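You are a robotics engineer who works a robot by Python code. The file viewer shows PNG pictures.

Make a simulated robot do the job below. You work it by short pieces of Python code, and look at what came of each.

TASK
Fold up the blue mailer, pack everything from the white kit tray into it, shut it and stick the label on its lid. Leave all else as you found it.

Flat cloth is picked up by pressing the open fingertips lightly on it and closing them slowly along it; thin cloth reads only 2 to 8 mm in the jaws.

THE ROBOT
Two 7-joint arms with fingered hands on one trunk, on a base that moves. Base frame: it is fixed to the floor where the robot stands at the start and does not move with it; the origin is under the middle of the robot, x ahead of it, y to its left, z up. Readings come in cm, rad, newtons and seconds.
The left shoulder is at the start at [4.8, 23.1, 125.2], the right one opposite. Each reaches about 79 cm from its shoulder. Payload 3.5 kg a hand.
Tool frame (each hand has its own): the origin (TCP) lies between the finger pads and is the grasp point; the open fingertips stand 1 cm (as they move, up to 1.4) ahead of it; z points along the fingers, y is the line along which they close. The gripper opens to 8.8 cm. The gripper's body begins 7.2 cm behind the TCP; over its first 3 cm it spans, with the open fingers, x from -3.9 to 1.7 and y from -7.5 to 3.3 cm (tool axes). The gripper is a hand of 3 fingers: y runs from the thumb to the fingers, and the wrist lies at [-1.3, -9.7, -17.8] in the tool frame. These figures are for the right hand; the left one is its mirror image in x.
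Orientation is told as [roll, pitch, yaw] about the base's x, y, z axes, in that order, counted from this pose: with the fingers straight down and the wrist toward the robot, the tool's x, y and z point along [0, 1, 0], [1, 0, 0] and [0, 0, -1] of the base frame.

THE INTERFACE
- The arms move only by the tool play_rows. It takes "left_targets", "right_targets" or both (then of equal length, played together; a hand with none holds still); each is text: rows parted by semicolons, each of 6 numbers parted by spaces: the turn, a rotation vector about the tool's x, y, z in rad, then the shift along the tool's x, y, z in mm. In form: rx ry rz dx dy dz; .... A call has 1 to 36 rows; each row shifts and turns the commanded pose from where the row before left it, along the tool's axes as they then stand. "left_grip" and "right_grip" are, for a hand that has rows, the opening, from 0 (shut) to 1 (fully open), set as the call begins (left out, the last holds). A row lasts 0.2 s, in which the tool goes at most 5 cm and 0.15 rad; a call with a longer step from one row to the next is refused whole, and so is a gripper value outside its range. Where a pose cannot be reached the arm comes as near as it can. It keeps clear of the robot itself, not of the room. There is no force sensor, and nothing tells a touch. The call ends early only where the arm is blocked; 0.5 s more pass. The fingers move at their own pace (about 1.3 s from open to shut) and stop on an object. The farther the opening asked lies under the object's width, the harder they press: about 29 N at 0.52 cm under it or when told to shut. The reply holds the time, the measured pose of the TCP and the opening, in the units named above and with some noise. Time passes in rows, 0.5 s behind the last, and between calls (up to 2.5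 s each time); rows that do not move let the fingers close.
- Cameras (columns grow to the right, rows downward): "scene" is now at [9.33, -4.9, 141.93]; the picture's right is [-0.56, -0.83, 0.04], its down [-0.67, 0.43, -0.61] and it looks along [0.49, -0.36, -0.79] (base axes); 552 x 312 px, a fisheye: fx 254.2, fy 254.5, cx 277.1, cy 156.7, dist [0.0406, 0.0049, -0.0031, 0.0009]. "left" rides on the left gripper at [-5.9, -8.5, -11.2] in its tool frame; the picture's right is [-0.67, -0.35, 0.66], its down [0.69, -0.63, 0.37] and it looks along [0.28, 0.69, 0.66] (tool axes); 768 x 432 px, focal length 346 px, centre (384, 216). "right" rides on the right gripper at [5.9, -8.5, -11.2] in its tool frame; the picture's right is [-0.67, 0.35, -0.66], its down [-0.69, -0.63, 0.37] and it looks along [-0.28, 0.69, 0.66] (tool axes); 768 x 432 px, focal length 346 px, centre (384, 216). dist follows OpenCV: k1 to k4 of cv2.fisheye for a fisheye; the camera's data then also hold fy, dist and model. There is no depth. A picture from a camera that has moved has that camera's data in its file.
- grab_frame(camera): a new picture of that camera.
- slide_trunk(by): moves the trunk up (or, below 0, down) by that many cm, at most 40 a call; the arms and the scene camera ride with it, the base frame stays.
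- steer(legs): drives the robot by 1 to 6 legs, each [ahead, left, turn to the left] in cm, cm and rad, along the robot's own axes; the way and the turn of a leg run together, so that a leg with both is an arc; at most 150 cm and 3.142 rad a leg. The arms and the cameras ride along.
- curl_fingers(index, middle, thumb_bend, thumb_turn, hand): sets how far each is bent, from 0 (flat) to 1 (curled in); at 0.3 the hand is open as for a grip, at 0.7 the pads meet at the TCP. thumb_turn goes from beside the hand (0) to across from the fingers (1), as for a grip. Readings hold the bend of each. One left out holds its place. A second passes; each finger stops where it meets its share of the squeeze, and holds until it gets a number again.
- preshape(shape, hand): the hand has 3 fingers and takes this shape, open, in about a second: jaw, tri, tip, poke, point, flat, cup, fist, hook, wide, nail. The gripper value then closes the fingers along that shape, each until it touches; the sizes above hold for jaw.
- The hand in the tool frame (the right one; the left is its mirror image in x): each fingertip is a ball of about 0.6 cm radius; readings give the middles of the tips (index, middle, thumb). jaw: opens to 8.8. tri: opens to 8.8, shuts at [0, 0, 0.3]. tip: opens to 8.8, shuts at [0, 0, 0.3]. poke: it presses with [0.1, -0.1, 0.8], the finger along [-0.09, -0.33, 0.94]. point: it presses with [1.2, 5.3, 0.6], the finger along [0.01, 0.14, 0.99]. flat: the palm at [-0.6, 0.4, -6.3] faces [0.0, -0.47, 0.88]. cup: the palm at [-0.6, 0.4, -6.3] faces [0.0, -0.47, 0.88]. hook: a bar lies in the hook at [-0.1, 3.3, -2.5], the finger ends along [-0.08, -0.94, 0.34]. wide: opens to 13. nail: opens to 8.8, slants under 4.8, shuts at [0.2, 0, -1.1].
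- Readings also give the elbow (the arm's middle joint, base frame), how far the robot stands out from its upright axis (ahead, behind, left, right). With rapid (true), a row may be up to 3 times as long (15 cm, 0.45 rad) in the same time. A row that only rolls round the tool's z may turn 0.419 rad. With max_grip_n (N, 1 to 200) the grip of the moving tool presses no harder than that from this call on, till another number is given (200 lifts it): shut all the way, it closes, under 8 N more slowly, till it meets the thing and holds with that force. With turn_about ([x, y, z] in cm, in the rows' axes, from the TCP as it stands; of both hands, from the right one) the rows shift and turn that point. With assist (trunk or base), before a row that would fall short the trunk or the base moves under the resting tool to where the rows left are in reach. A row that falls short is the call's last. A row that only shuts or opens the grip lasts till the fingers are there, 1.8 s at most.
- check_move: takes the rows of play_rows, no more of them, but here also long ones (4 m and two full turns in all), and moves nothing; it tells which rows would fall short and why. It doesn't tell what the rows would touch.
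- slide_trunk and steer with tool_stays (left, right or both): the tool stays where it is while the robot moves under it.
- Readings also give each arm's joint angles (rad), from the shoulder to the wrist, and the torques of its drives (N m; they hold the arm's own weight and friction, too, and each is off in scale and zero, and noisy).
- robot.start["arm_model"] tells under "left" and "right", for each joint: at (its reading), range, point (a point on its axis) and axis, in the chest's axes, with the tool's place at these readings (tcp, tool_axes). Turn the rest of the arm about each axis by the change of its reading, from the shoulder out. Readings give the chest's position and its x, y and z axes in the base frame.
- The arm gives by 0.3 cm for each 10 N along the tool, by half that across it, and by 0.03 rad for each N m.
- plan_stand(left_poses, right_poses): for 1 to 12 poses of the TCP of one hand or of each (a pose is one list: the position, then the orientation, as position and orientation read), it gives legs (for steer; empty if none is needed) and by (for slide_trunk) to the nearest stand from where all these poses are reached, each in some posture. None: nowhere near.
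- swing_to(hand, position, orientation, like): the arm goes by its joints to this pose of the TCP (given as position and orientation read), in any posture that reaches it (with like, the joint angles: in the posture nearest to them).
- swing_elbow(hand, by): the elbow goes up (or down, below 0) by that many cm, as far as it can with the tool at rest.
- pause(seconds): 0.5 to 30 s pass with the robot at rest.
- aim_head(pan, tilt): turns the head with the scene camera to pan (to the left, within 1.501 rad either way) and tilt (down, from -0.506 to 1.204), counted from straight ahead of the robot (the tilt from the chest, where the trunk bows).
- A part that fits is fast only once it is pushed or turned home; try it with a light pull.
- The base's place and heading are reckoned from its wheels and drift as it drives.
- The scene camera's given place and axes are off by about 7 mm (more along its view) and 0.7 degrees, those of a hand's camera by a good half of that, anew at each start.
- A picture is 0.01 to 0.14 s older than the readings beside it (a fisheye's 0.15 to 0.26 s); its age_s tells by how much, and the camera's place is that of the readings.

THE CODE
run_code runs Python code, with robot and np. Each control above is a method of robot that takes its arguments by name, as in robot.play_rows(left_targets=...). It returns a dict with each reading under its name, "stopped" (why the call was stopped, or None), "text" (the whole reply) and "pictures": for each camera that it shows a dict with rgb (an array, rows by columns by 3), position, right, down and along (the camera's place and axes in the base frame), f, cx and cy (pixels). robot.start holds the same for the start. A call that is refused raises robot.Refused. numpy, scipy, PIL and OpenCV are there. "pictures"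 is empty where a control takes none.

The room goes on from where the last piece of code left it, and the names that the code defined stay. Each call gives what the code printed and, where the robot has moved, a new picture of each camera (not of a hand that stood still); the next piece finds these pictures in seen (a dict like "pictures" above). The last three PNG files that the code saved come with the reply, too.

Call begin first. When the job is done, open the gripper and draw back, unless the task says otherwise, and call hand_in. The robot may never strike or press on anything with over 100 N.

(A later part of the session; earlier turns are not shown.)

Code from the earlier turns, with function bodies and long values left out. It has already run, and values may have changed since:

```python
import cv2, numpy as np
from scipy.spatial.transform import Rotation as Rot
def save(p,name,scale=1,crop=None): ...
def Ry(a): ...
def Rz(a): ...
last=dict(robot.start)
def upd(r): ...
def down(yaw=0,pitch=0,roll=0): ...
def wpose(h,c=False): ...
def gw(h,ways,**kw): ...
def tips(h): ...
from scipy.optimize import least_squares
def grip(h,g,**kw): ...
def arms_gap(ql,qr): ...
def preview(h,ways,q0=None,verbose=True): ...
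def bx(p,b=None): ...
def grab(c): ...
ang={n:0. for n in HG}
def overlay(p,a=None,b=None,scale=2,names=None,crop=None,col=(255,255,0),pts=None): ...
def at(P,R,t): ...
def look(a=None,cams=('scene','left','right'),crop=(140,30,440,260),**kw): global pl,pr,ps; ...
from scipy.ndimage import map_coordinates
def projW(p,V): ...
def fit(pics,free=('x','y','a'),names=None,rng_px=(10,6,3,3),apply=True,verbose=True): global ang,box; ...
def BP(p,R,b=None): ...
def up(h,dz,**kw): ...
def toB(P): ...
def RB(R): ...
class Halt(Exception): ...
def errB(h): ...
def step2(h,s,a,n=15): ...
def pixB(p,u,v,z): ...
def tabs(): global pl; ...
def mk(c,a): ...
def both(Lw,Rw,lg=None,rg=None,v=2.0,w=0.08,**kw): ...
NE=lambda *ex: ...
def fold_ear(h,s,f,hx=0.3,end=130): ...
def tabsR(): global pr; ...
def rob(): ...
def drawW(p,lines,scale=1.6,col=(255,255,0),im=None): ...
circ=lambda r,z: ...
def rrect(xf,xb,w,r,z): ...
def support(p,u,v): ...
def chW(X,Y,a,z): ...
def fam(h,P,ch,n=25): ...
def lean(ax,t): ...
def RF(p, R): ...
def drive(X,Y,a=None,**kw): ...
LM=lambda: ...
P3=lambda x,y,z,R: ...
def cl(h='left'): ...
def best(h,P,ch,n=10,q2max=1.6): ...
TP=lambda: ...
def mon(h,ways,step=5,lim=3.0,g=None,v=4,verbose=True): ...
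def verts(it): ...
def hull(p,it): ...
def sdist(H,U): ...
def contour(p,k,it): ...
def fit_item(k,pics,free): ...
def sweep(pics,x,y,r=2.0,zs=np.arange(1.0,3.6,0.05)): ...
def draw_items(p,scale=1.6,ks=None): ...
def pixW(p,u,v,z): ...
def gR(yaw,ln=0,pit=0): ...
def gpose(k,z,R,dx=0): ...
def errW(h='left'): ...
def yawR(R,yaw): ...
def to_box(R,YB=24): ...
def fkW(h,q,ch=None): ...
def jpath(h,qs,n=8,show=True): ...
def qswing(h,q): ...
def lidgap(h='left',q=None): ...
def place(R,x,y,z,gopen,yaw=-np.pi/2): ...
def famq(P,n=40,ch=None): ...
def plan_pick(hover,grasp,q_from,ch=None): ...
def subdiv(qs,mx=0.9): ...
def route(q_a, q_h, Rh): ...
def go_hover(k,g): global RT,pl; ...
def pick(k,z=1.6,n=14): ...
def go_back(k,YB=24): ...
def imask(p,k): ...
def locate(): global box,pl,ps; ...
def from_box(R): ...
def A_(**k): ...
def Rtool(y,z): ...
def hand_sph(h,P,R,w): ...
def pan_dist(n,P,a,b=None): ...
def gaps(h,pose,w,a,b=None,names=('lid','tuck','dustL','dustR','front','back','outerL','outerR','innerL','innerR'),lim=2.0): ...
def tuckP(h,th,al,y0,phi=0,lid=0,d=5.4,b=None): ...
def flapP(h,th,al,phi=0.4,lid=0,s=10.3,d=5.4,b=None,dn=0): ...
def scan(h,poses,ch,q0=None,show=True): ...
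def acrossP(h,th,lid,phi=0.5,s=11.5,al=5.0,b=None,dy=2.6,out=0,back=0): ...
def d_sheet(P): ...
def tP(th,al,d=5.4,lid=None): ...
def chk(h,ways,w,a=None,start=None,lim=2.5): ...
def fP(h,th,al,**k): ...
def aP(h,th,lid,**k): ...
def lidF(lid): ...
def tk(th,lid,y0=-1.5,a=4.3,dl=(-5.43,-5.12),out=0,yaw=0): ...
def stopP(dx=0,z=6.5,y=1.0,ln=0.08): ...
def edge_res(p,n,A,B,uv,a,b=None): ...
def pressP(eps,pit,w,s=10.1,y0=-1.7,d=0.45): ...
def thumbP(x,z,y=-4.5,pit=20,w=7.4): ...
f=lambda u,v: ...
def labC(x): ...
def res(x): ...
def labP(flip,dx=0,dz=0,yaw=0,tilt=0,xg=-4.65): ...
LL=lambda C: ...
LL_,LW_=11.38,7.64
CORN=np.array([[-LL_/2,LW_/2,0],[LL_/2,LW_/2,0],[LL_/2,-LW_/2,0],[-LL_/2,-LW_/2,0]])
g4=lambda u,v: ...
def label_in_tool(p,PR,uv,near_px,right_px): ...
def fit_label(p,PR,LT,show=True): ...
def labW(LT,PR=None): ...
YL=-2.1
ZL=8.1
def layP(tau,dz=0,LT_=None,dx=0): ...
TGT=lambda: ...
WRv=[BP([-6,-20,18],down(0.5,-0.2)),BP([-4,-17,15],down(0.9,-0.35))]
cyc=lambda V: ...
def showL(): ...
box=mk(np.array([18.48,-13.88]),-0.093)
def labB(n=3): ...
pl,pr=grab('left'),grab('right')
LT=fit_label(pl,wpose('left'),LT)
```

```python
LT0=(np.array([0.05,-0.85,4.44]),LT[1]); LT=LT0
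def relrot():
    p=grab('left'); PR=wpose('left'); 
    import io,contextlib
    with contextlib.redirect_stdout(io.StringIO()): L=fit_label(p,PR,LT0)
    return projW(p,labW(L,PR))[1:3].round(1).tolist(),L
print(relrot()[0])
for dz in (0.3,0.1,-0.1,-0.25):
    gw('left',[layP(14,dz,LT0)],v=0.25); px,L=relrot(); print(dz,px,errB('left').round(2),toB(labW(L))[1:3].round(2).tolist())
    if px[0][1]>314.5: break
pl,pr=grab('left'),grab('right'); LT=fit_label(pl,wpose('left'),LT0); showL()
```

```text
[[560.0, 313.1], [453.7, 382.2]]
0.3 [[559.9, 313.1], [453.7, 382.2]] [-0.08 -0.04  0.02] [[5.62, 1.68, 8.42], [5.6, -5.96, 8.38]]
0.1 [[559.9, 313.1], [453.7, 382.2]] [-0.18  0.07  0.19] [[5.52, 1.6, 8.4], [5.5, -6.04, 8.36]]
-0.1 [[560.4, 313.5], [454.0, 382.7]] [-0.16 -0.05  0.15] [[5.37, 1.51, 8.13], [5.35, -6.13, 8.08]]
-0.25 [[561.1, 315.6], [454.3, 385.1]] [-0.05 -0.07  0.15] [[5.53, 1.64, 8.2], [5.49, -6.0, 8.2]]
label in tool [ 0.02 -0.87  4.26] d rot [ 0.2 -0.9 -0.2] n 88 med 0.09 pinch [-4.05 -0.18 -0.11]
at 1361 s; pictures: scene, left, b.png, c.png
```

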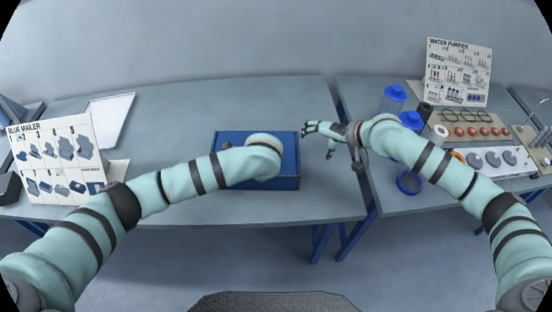

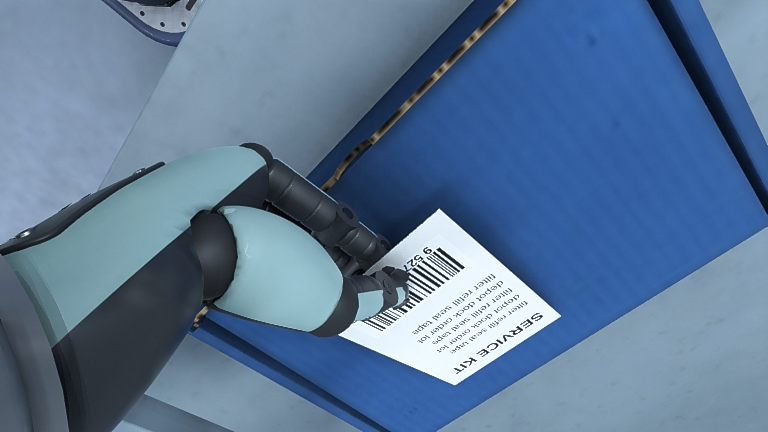

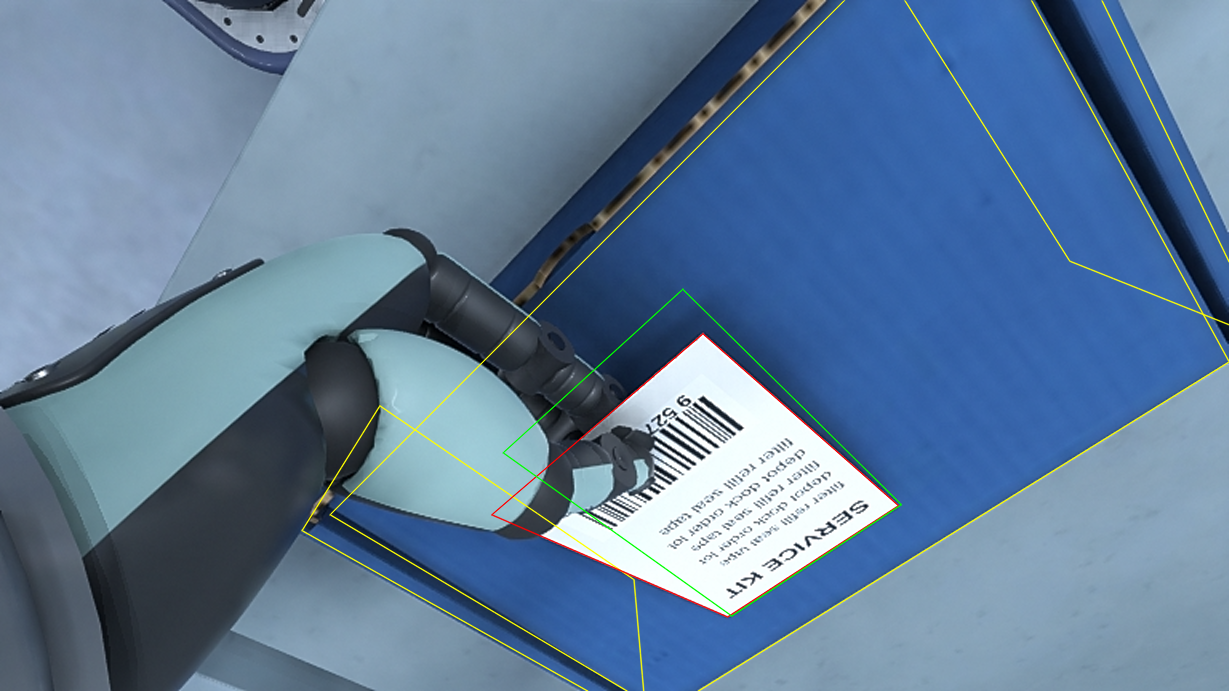

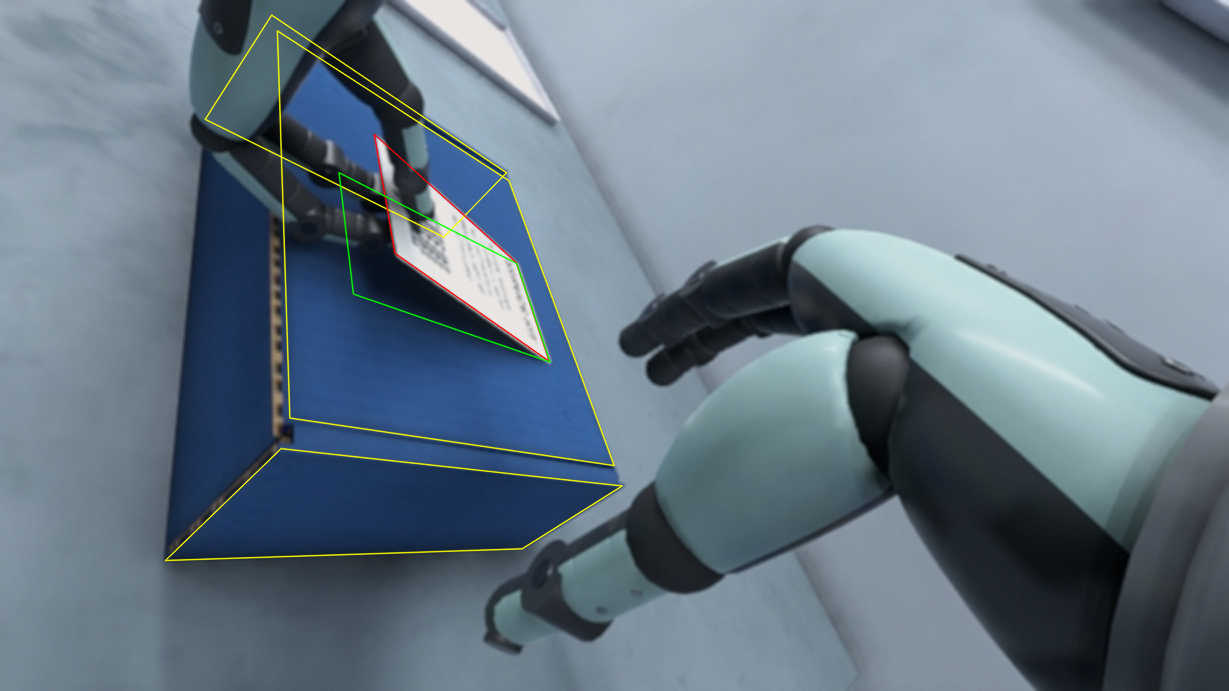

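```python
P0,R0_=wpose('left',True); ex=Rz(box['a'])[:,0]
def crop(p): 
    im=drawW(p,[cyc(TGT())],scale=3,col=(0,255,0)); return im[150:760,380:1120]
gw('left',[(P0+[0,0,0.2],R0_)],g=0.14,v=0.3); grip('left',0.14); print(last['left_gripper_width'],errB('left').round(2)); A=crop(grab('right'))
gw('left',[(P0+[0,0,0.3]-0.7*ex,R0_)],v=0.35); B=crop(grab('right'))
save(np.hstack([A,B]),'c.png'); pl=grab('left'); save(drawW(pl,[cyc(TGT())],col=(0,255,0)),'b.png')
```

```text
1.32 [-0.03 -0.02  0.15]
at 1363 s; pictures: scene, left, c.png, b.png
```

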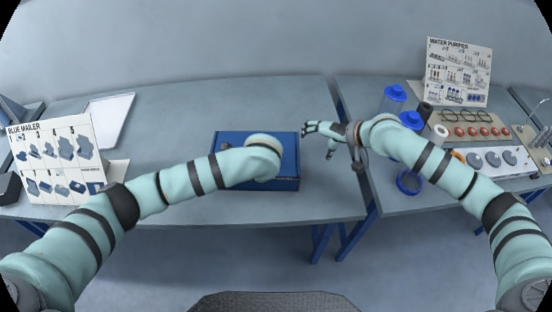

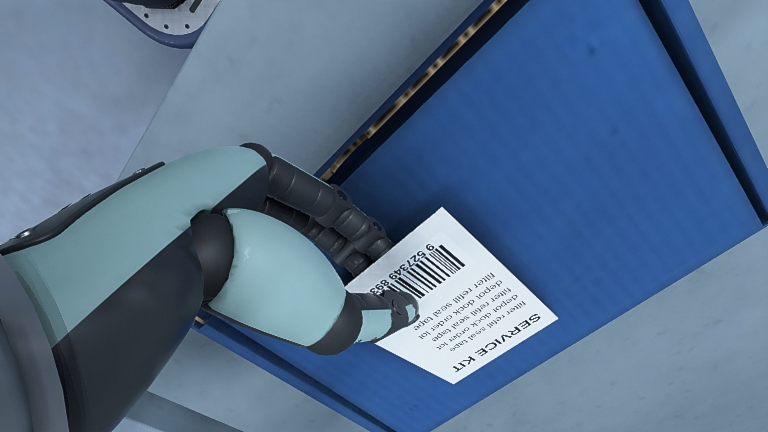

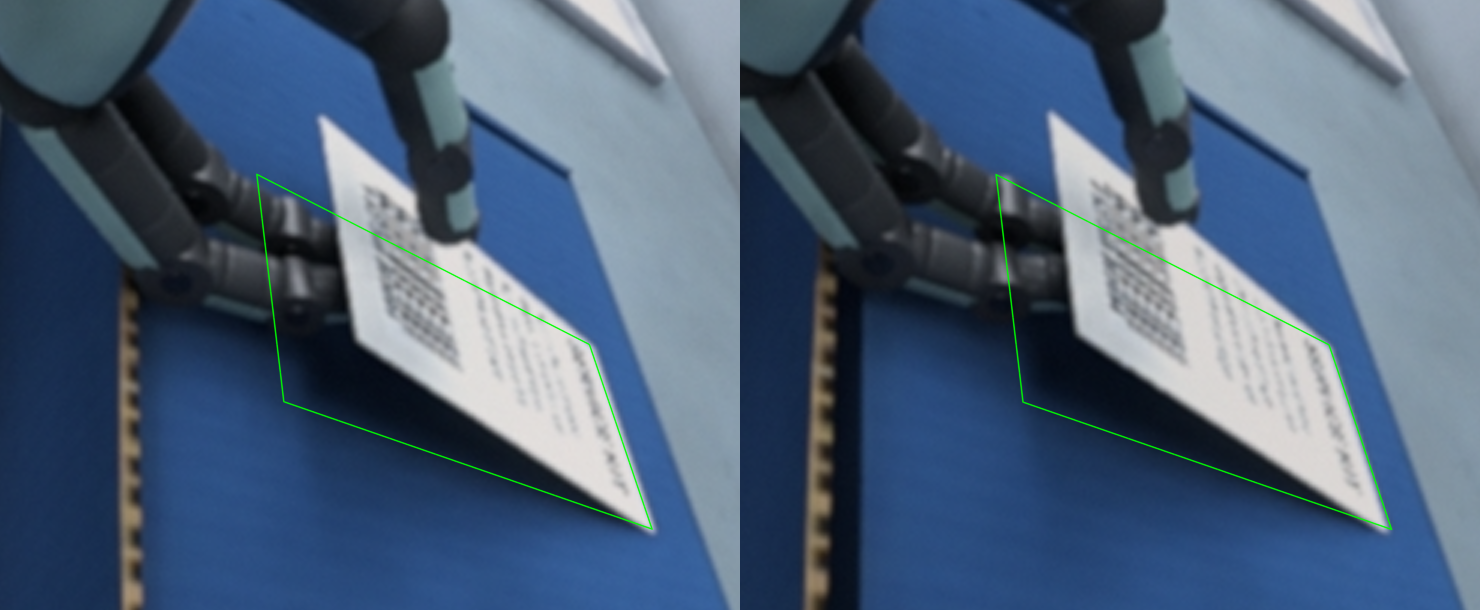

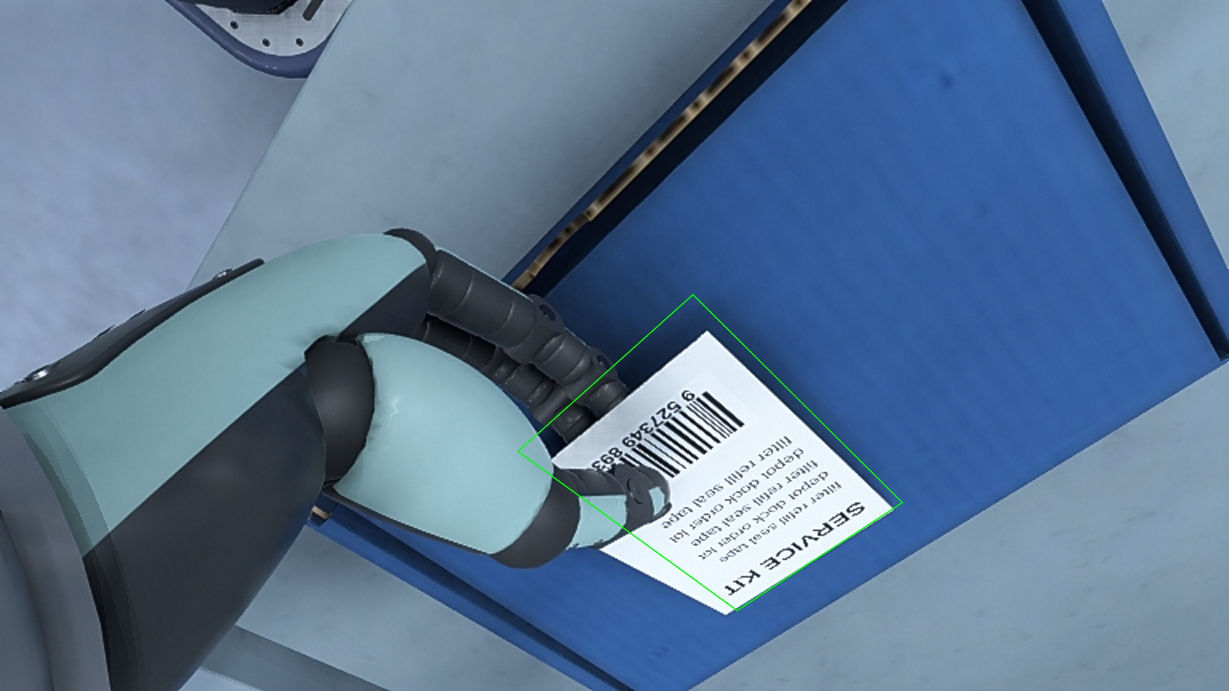

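```python
gw('left',[(P0+[0,0,0.55]-0.2*ex,R0_),(P0+[0,0,1.2]+0.35*ex,R0_)],v=0.35); print(errB('left').round(2))
pr=grab('right'); save(crop(pr),'c.png'); pl=grab('left'); im=overlay(pl,scale=1.6,names=['lid','outerL','outerR']); save(drawW(pl,[cyc(TGT())],im=im,col=(0,255,0)),'b.png')
```

```text
[-0.13 -0.01  0.01]
at 1365 s; pictures: scene, left, c.png, b.png
```

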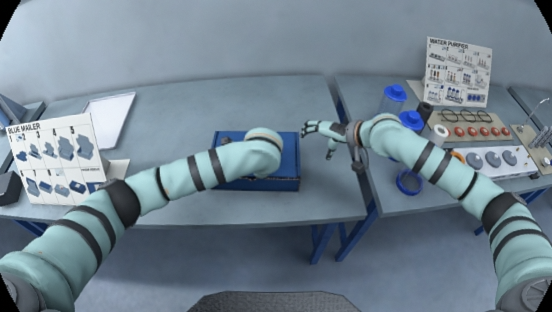

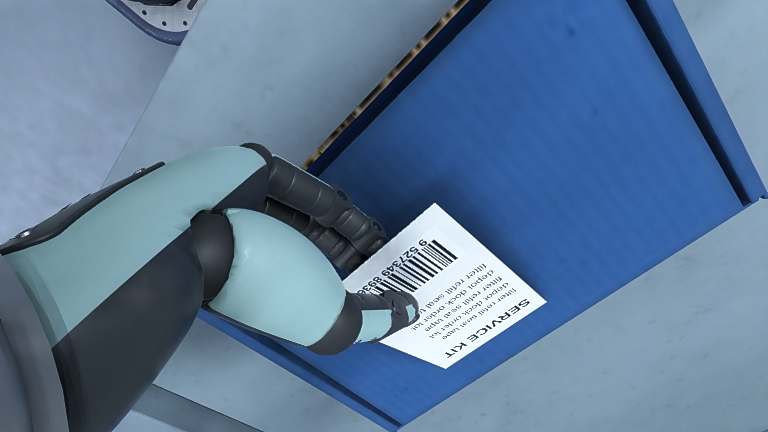

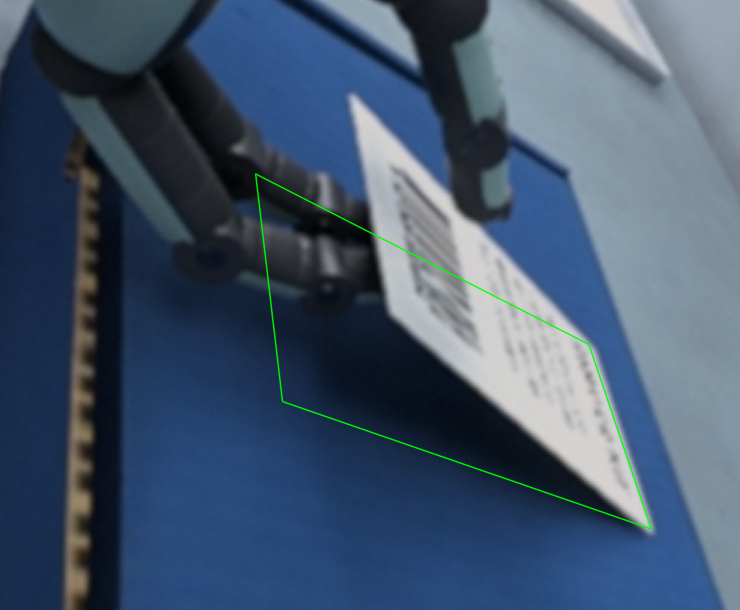

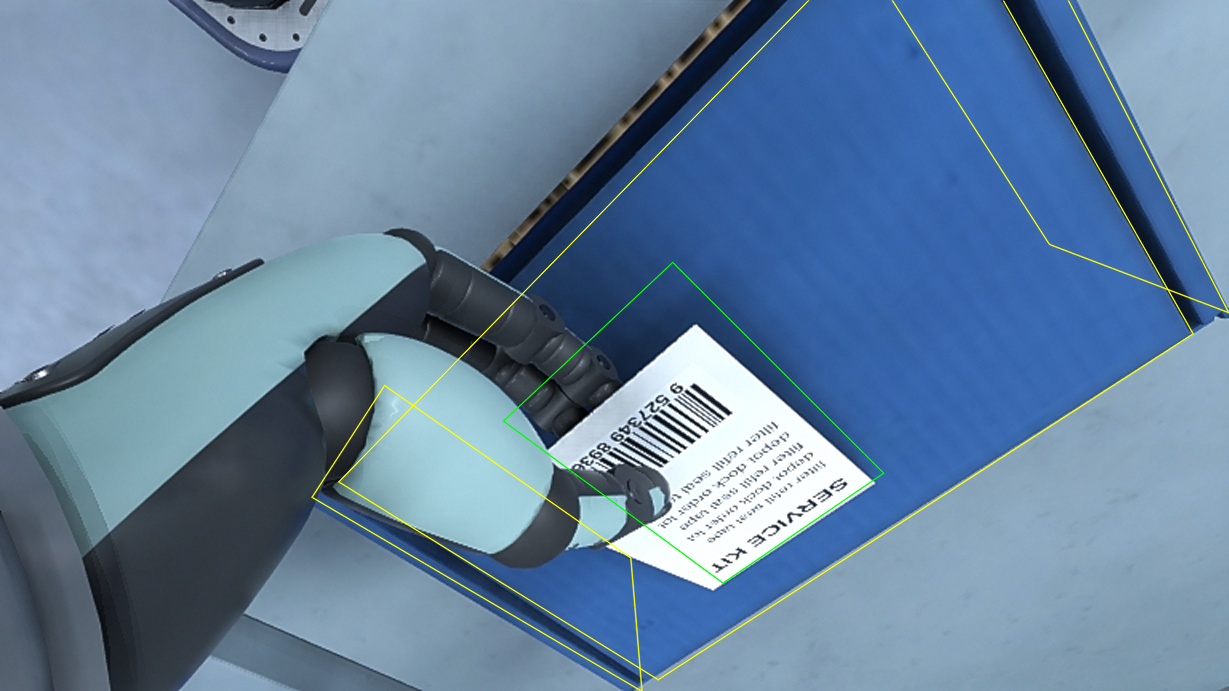

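```python
P1=P0+[0,0,1.2]+0.35*ex
gw('left',[(P1-3.2*ex+[0,0,0.1],R0_)],v=3.3)
upd(robot.pause(seconds=0.7))
pr=grab('right'); save(crop(pr),'c.png'); pl=grab('left'); im=overlay(pl,scale=1.6,names=['lid','outerL','outerR']); save(drawW(pl,[cyc(TGT())],im=im,col=(0,255,0)),'b.png')
```

```text
at 1366 s; pictures: scene, left, c.png, b.png
```

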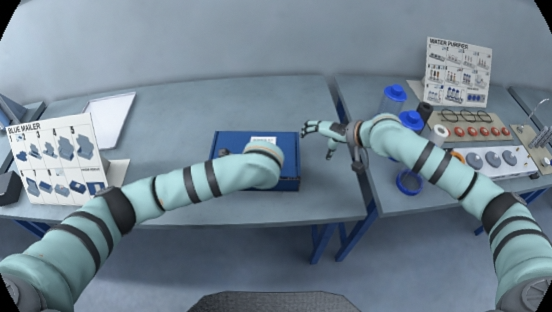

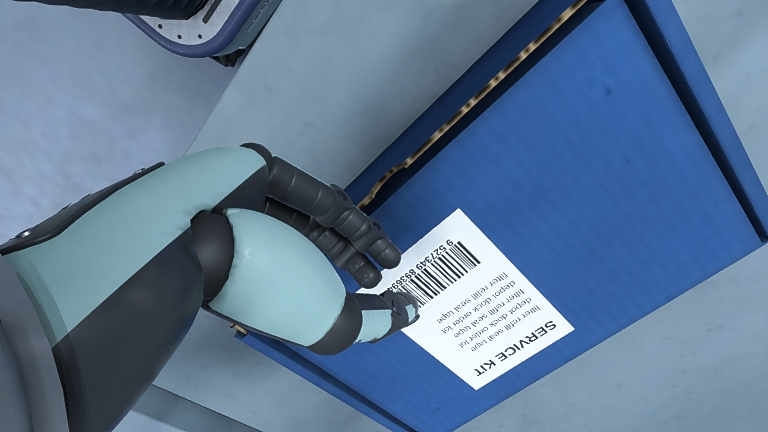

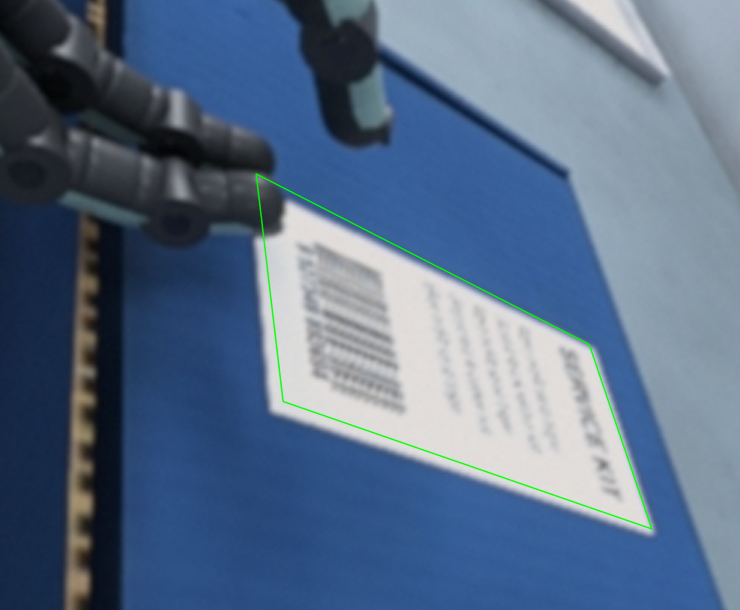

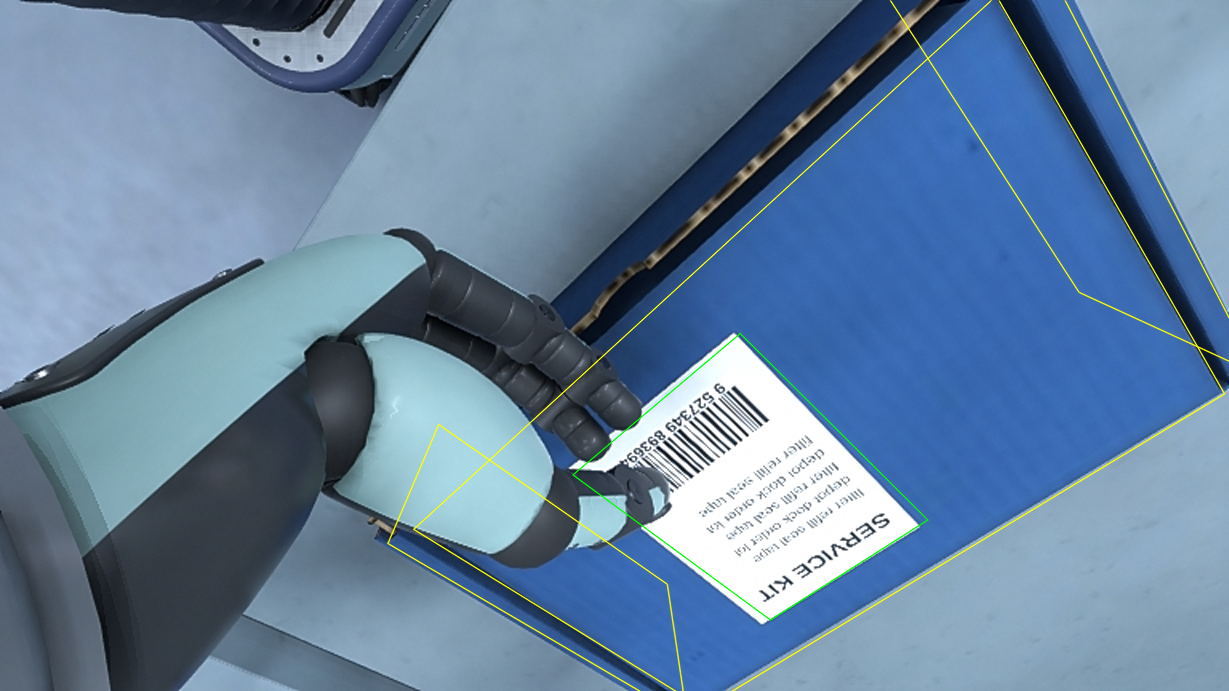

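```python
gw('left',[(P1-4*ex+[0,0,3],R0_)],v=1.5)
Rv=Rz(-box['a'])@R0_
mon('left',[BP([-13,9,17],Rz(-0.35)@Rv)],step=9,v=3)
grip('right',0.0,max_grip_n=25)
Rp=down(0.15,-0.2)
def prP(x,y,z): return at(bx([x,y,z+0.62]),RB(Rp),[-0.2,0.6,0.3])
W=[BP([-2,-9,16],down(0.4,-0.25)),prP(0,YL,11)]
preview('right',W+[prP(4.5,YL+2.7,8),prP(-4.5,YL+2.7,8)]); mon('right',W,step=9,v=3)
print('gap',arms_gap(last['left_joint angles'],last['right_joint angles']).round(1), np.round([toB(t) for t in tips('right')],2).tolist())
gw('right',[prP(0,YL,8.8)],v=0.8)
for z in (8.5,8.2,7.95,7.7,7.5,7.3):
    gw('right',[prP(0,YL,z)],v=0.3); e=errB('right'); print(z,e.round(2),np.round([toB(t)[2]-0.6 for t in tips('right')],2).tolist(),np.round(last['right_joint torques'] if 'right_joint torques' in last else 0,1))
    if e[2]>0.42: break
upd(robot.pause(seconds=1.0)); print([k for k in last if k.startswith('right')])
pl=grab('left'); save(drawW(pl,[cyc(TGT())],col=(0,255,0)),'b.png')
```

```text
min sheet 25.0  clr {'sheet': 27.5, 'table': 16.5, 'jars': 53.1, 'wall': 66.6} elbow [-15.  28.  32.] q [ 0.69  0.92 -0.94  2.21  1.14 -1.61 -1.68]
right preview {'sheet': 38.0, 'table': 13.8, 'jars': 12.0, 'wall': 46.4} gap 2.8 ikerr 0.02 margin 0.37 q [ 0.73  0.04 -0.85  1.32  0.26 -1.39  1.38]
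  min sheet 40.8  clr {'sheet': 40.8, 'table': 17.2, 'jars': 19.8, 'wall': 51.3} elbow [-16. -38.  25.] q [ 0.8   0.08 -0.74  1.31  0.35 -1.38  1.27]
gap 7.1 [[-1.04, -1.29, 11.8], [-0.48, -2.8, 11.82], [-0.5, -1.97, 12.19]]
8.5 [-0.02 -0.01  0.18] [8.67, 8.69, 9.06] [12.9 -1.   2.9  5.1 -0.3  0.2  0.1]
8.2 [-0.19  0.15  0.25] [8.44, 8.46, 8.83] [13.2 -0.9  2.9  4.7 -0.3  0.2  0.1]
7.95 [-0.19  0.01  0.23] [8.17, 8.19, 8.56] [12.6 -0.9  2.9  4.9 -0.3  0.2  0.1]
7.7 [0.05 0.02 0.31] [8.0, 8.02, 8.39] [11.9 -1.1  2.3  4.  -0.2  0.2  0.1]
7.5 [ 0.05 -0.01  0.48] [7.97, 7.97, 8.36] [ 9.6 -0.2  1.6  2.6  0.2 -0.1  0. ]
['right_position', 'right_orientation', 'right_gripper_width', 'right_shape', 'right_bend', 'right_fingertips', 'right_joint angles', 'right_joint torques', 'right_elbow', "right joints allow a turn about the tool's z of", 'right hand out of reach, approached as far as the arm can']
at 1381 s; pictures: scene, right, left, b.png
```

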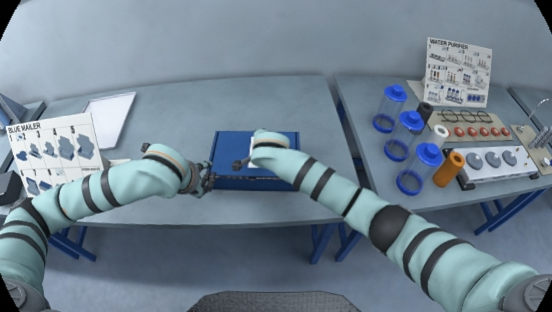

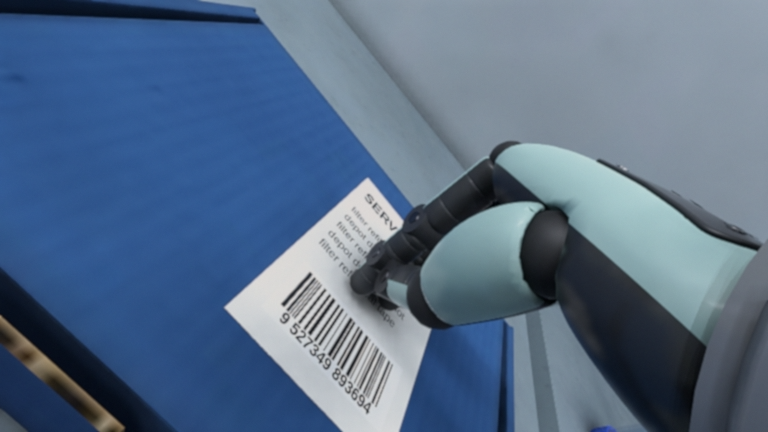

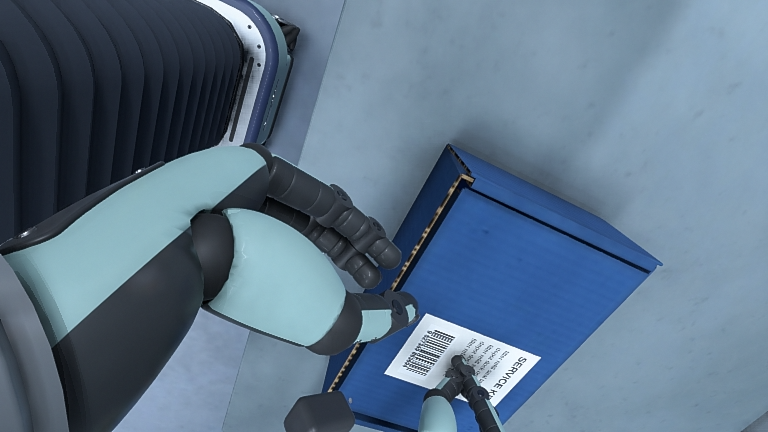

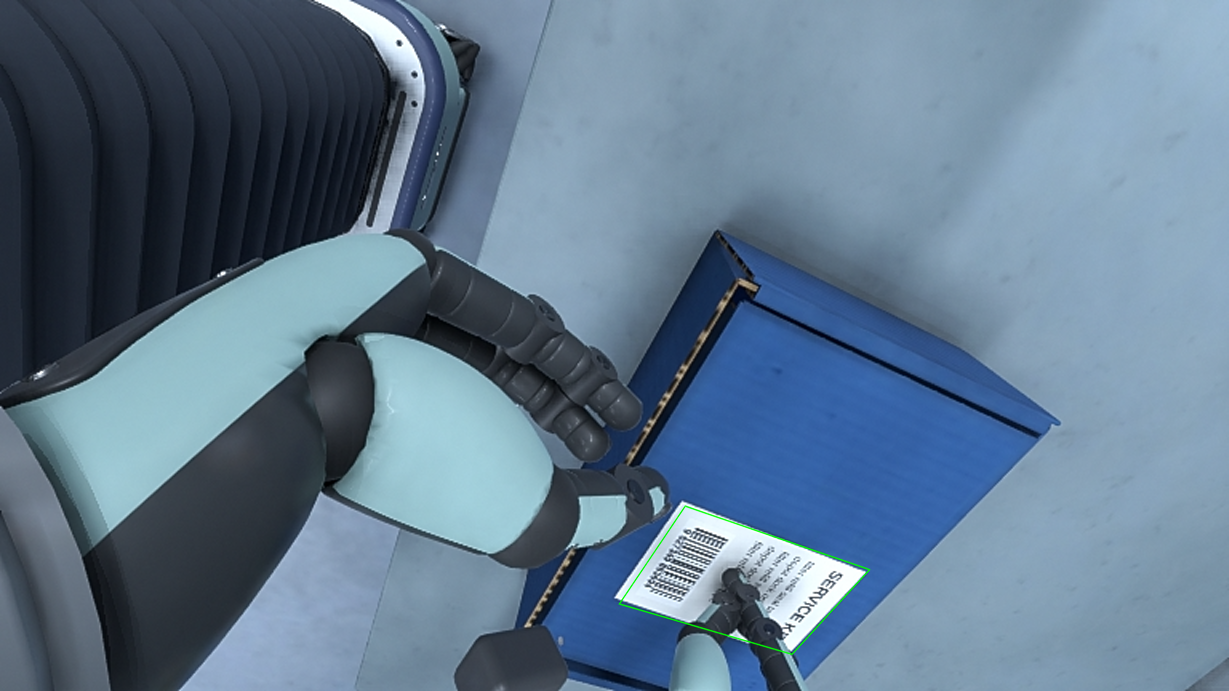

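```python
gw('right',[prP(0,YL,7.35)],v=0.3); print(errB('right').round(2),np.round(last['right_joint torques'],1))
Rf=Rz(-0.42)@Ry(0.5)@Rtool([0,0,-1],[1,0,0])
def fwP(x,z=6.4,y=5.5): return at(bx([x-0.62,y,z]),RB(Rf),[0,0,0.3])
grip('left',0.0,max_grip_n=25)
W=[fwP(-13,12,7),fwP(-12,6.4)]
ang.update(front=82); chk('left',W,0); preview('left',W+[fwP(-8.4)])
mon('left',W,step=6,v=2); t0=np.array(last['left_joint torques'])
for x in (-10.2,-9.6,-9.1,-8.7,-8.4,-8.15):
    gw('left',[fwP(x)],v=0.3); e=errB('left'); print(x,e.round(2),np.round([toB(t)[0]+0.6 for t in tips('left')],2).tolist(),(np.array(last['left_joint torques'])-t0).round(1))
    if e[0]<-0.42: break
pl,pr=grab('left'),grab('right'); save(np.vstack([pl['rgb'],pr['rgb']]),'b.png')
```

```text
[-0.17  0.08  0.5 ] [ 7.3 -1.   0.5  1.3  0.7 -0.1  0. ]
left gaps {'front': (2.2, 24, '7/8')}
left preview {'sheet': 25.4, 'table': 6.4, 'jars': 47.6, 'wall': 60.8} gap 1.8 ikerr 0.0 margin 0.38 q [ 0.71  0.68 -1.06  1.76  1.02 -1.37 -2.02]
  min sheet 26.1  clr {'sheet': 26.1, 'table': 6.5, 'jars': 48.3, 'wall': 64.5} elbow [-15.  23.  27.] q [ 0.65  0.72 -1.08  1.9   0.96 -1.42 -1.93]
-10.2 [-0.09  0.04  0.03] [-10.18, -10.78, -10.61] [ 0.8 -0.5 -0.4 -0.   0.  -0.  -0. ]
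-9.6 [ 0.04  0.19 -0.13] [-9.45, -10.06, -9.88] [ 0.7 -1.1 -0.2  0.2  0.   0.  -0. ]
-9.1 [-0.16 -0.1   0.04] [-9.13, -9.88, -9.68] [ 2.5 -0.2  0.9 -0.7 -0.5 -0.1 -0. ]
-8.7 [-0.35 -0.13  0.01] [-8.85, -9.51, -9.6] [ 2.6  0.2  2.4 -0.1 -0.6  0.  -0. ]
-8.4 [-0.38 -0.29 -0.04] [-8.54, -9.19, -9.27] [ 2.8  0.5  1.5 -0.7 -0.6 -0.1  0. ]
-8.15 [-0.23  0.06  0.04] [-8.28, -8.81, -9.12] [ 2.8  0.5  2.2 -0.4 -0.6  0.  -0. ]
at 1390 s; pictures: scene, left, b.png
```

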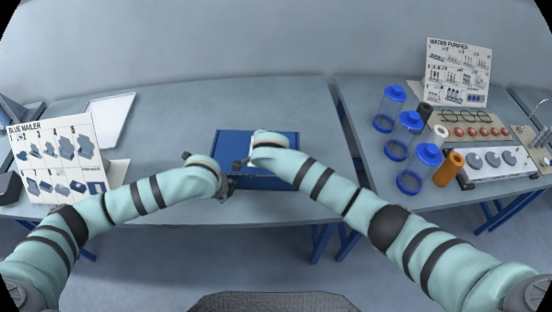

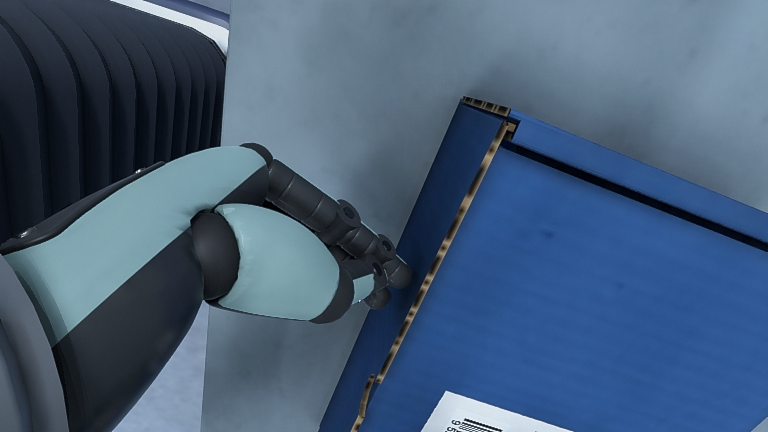

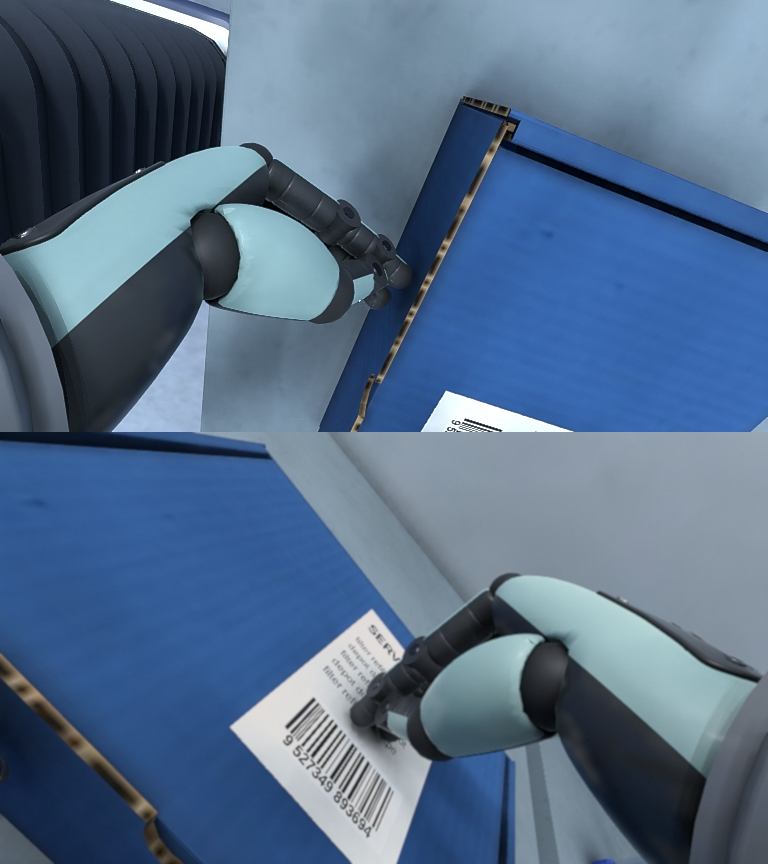

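```python
gw('left',[fwP(-10.5)],v=0.5); mon('left',[fwP(-13,10,9),BP([-11,13,17],Rz(-0.6)@Rv)],step=6,v=2.5,g=0.3)
gw('right',[prP(0,YL,8.8)],v=0.5); mon('right',[prP(-3,-9,15)],step=9,v=2.5)
ang.update(front=89.5)
ps,pl,pr=grab('scene'),grab('left'),grab('right')
fit([pl,pr],free=('x','y','a'),rng_px=(8,5,3,3))
for p,n in((pl,'b.png'),(pr,'c.png')):
    im=overlay(p,scale=1.6,names=['lid','outerL','outerR','front']); save(drawW(p,[cyc(TGT())],im=im,col=(0,255,0)),n)
```

```text
min sheet 23.7  clr {'sheet': 23.7, 'table': 16.5, 'jars': 58.3, 'wall': 61.8} elbow [-16.  32.  36.] q [ 0.69  1.1  -0.9   2.1   1.27 -1.27 -2.23]
  min sheet 48.5  clr {'sheet': 48.5, 'table': 20.9, 'jars': 17.5, 'wall': 55.1} elbow [-18. -45.  23.] q [ 0.67  0.27 -0.68  1.69  0.51 -1.58  1.27]
fit [ 18.51 -13.59] -0.1322 {} n 234 med 0.31
at 1397 s; pictures: scene, right, left, b.png, c.png
```

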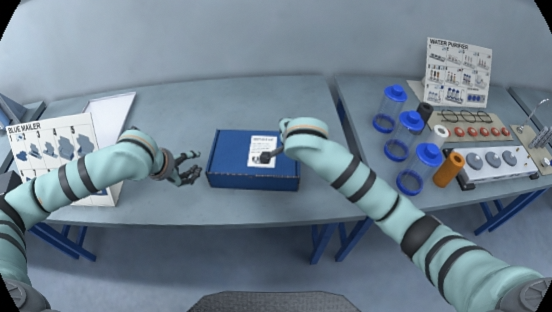

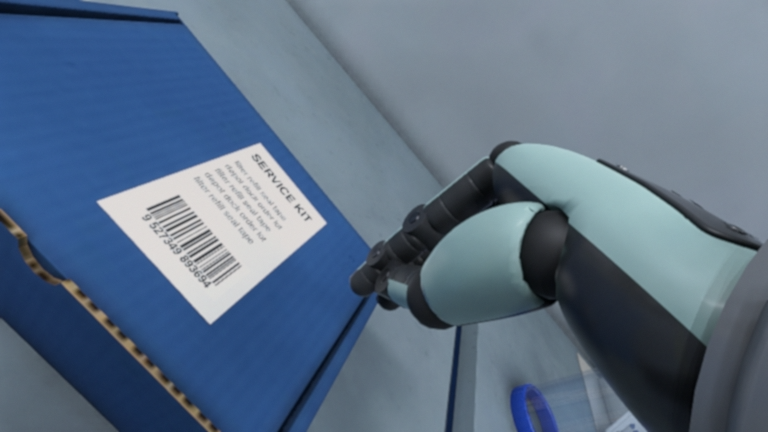

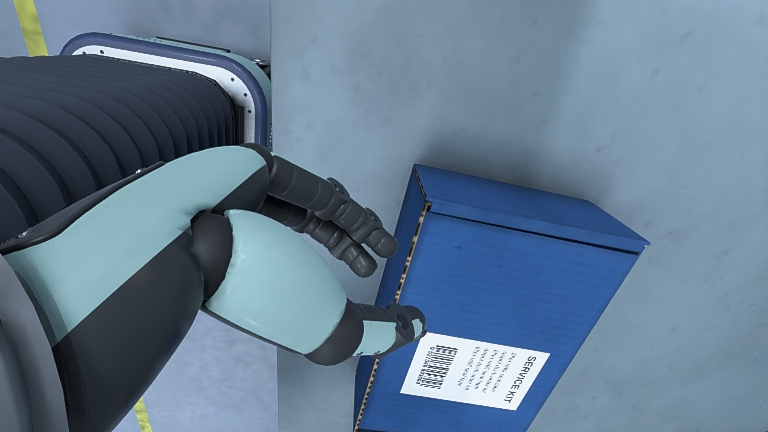

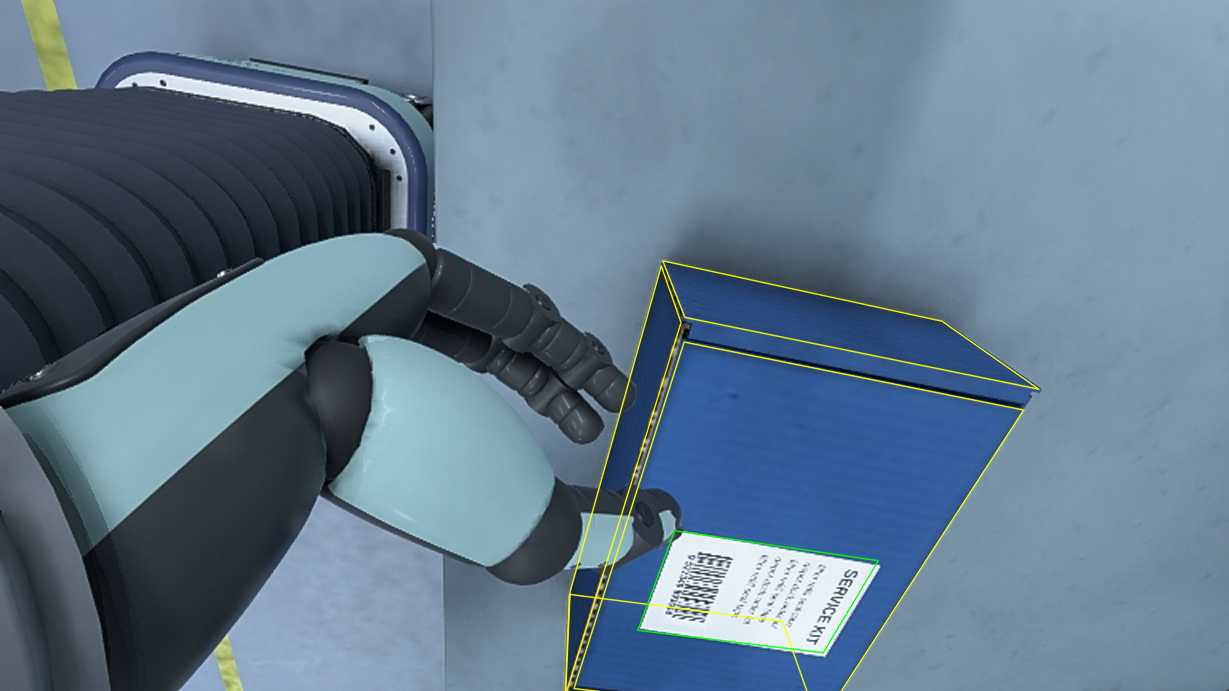

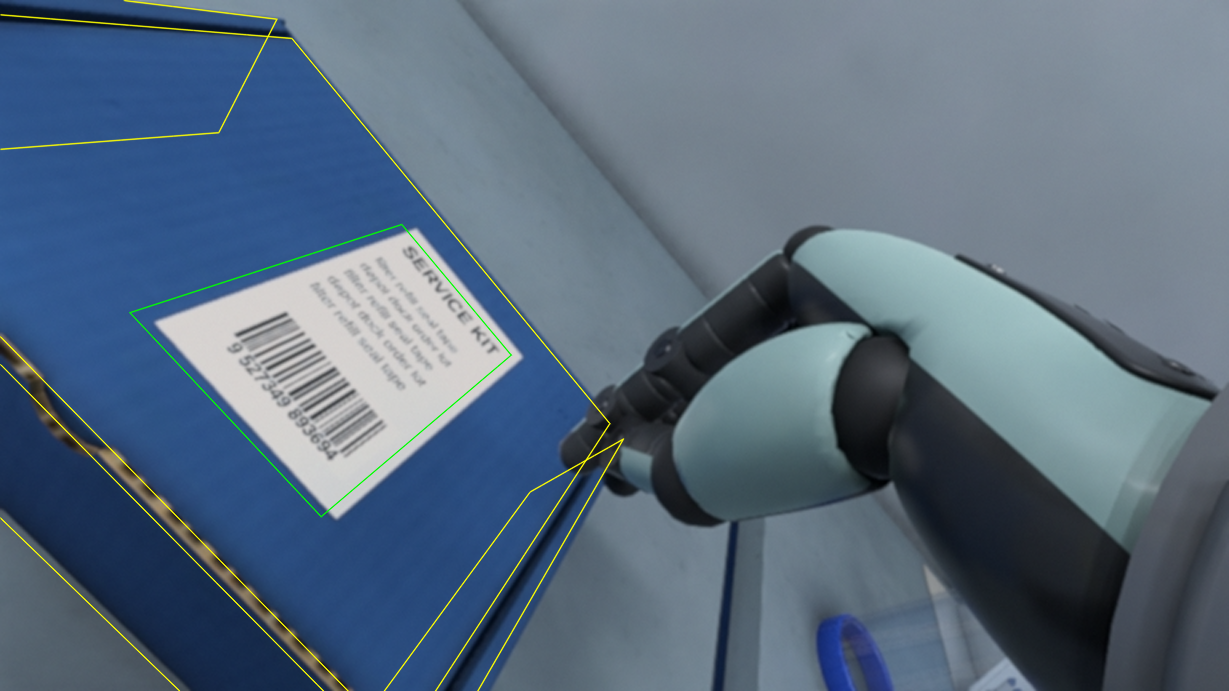

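```python
LC=np.array([0.2,-2.35])
pts=[(-4.2,-2.3),(-4.2,0),(-4.2,2.3),(-1.4,2.3),(-1.4,0),(-1.4,-2.3),(1.4,-2.3),(1.4,0),(1.4,2.3),(4.4,2.3),(4.4,0),(4.4,-2.3)]
preview('right',[prP(LC[0]+x,LC[1]+y,8) for x,y in pts])
def dab(x,y,hold=0.5):
    zs=7.98+0.022*x
    gw('right',[prP(x,y,zs+0.7)],v=1.5); t0=np.array(last['right_joint torques'])
    gw('right',[prP(x,y,zs-0.15),prP(x,y,zs-0.6)]+[prP(x,y,zs-0.6)]*2,v=0.45); e=errB('right'); dt=np.array(last['right_joint torques'])-t0
    print((round(x,1),round(y,1)),'err',e.round(2),'dT1',dt[0].round(1),'dT4',dt[3].round(1))
    gw('right',[prP(x,y,zs+0.7)],v=0.7)
    if e[2]>0.9: raise Halt('hard')
gw('right',[prP(LC[0]-4.2,LC[1]-2.3,11)],v=2)
for x,y in pts: dab(LC[0]+x,LC[1]+y)
mon('right',[prP(3,-5,11),prP(-3,-9,15)],step=9,v=2.5)
ps,pl,pr=grab('scene'),grab('left'),grab('right')
fit([pl,pr],free=('x','y','a'),rng_px=(8,5,3,3))
for p,n in((pl,'b.png'),(pr,'c.png')):
    im=overlay(p,scale=1.6,names=['lid','outerL','outerR','front']); save(drawW(p,[cyc(TGT())],im=im,col=(0,255,0)),n)
```

```text
right preview {'sheet': 37.9, 'table': 13.8, 'jars': 18.1, 'wall': 46.3} gap 7.1 ikerr 0.01 margin 0.38 q [ 0.91  0.11 -0.81  1.01  0.34 -1.12  1.26]
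(np.float64(-4.0), np.float64(-4.6)) err [-0.23 -0.    0.46] dT1 -2.7 dT4 -1.9
(np.float64(-4.0), np.float64(-2.4)) err [-0.05  0.06  0.55] dT1 -4.1 dT4 -2.8
(np.float64(-4.0), np.float64(-0.1)) err [-0.06  0.2   0.64] dT1 -4.0 dT4 -2.8
(np.float64(-1.2), np.float64(-0.1)) err [-0.19  0.12  0.51] dT1 -3.8 dT4 -2.1
(np.float64(-1.2), np.float64(-2.4)) err [0.02 0.12 0.56] dT1 -5.4 dT4 -2.5
(np.float64(-1.2), np.float64(-4.6)) err [-0.07  0.11  0.45] dT1 -4.4 dT4 -2.0
(np.float64(1.6), np.float64(-4.6)) err [0.01 0.02 0.59] dT1 -4.3 dT4 -2.1
(np.float64(1.6), np.float64(-2.4)) err [0.02 0.09 0.45] dT1 -4.9 dT4 -2.5
(np.float64(1.6), np.float64(-0.1)) err [-0.    0.12  0.5 ] dT1 -4.4 dT4 -2.5
(np.float64(4.6), np.float64(-0.1)) err [0.06 0.08 0.6 ] dT1 -5.6 dT4 -2.1
(np.float64(4.6), np.float64(-2.4)) err [0.06 0.13 0.55] dT1 -4.8 dT4 -1.6
(np.float64(4.6), np.float64(-4.6)) err [0.1  0.19 0.58] dT1 -4.7 dT4 -2.2
  min sheet 45.1  clr {'sheet': 47.6, 'table': 21.4, 'jars': 16.8, 'wall': 55.3} elbow [-17. -45.  24.] q [ 0.72  0.3  -0.74  1.7   0.54 -1.64  1.38]
fit [ 18.49 -13.58] -0.1308 {} n 267 med 0.38
at 1434 s; pictures: scene, right, b.png, c.png
```

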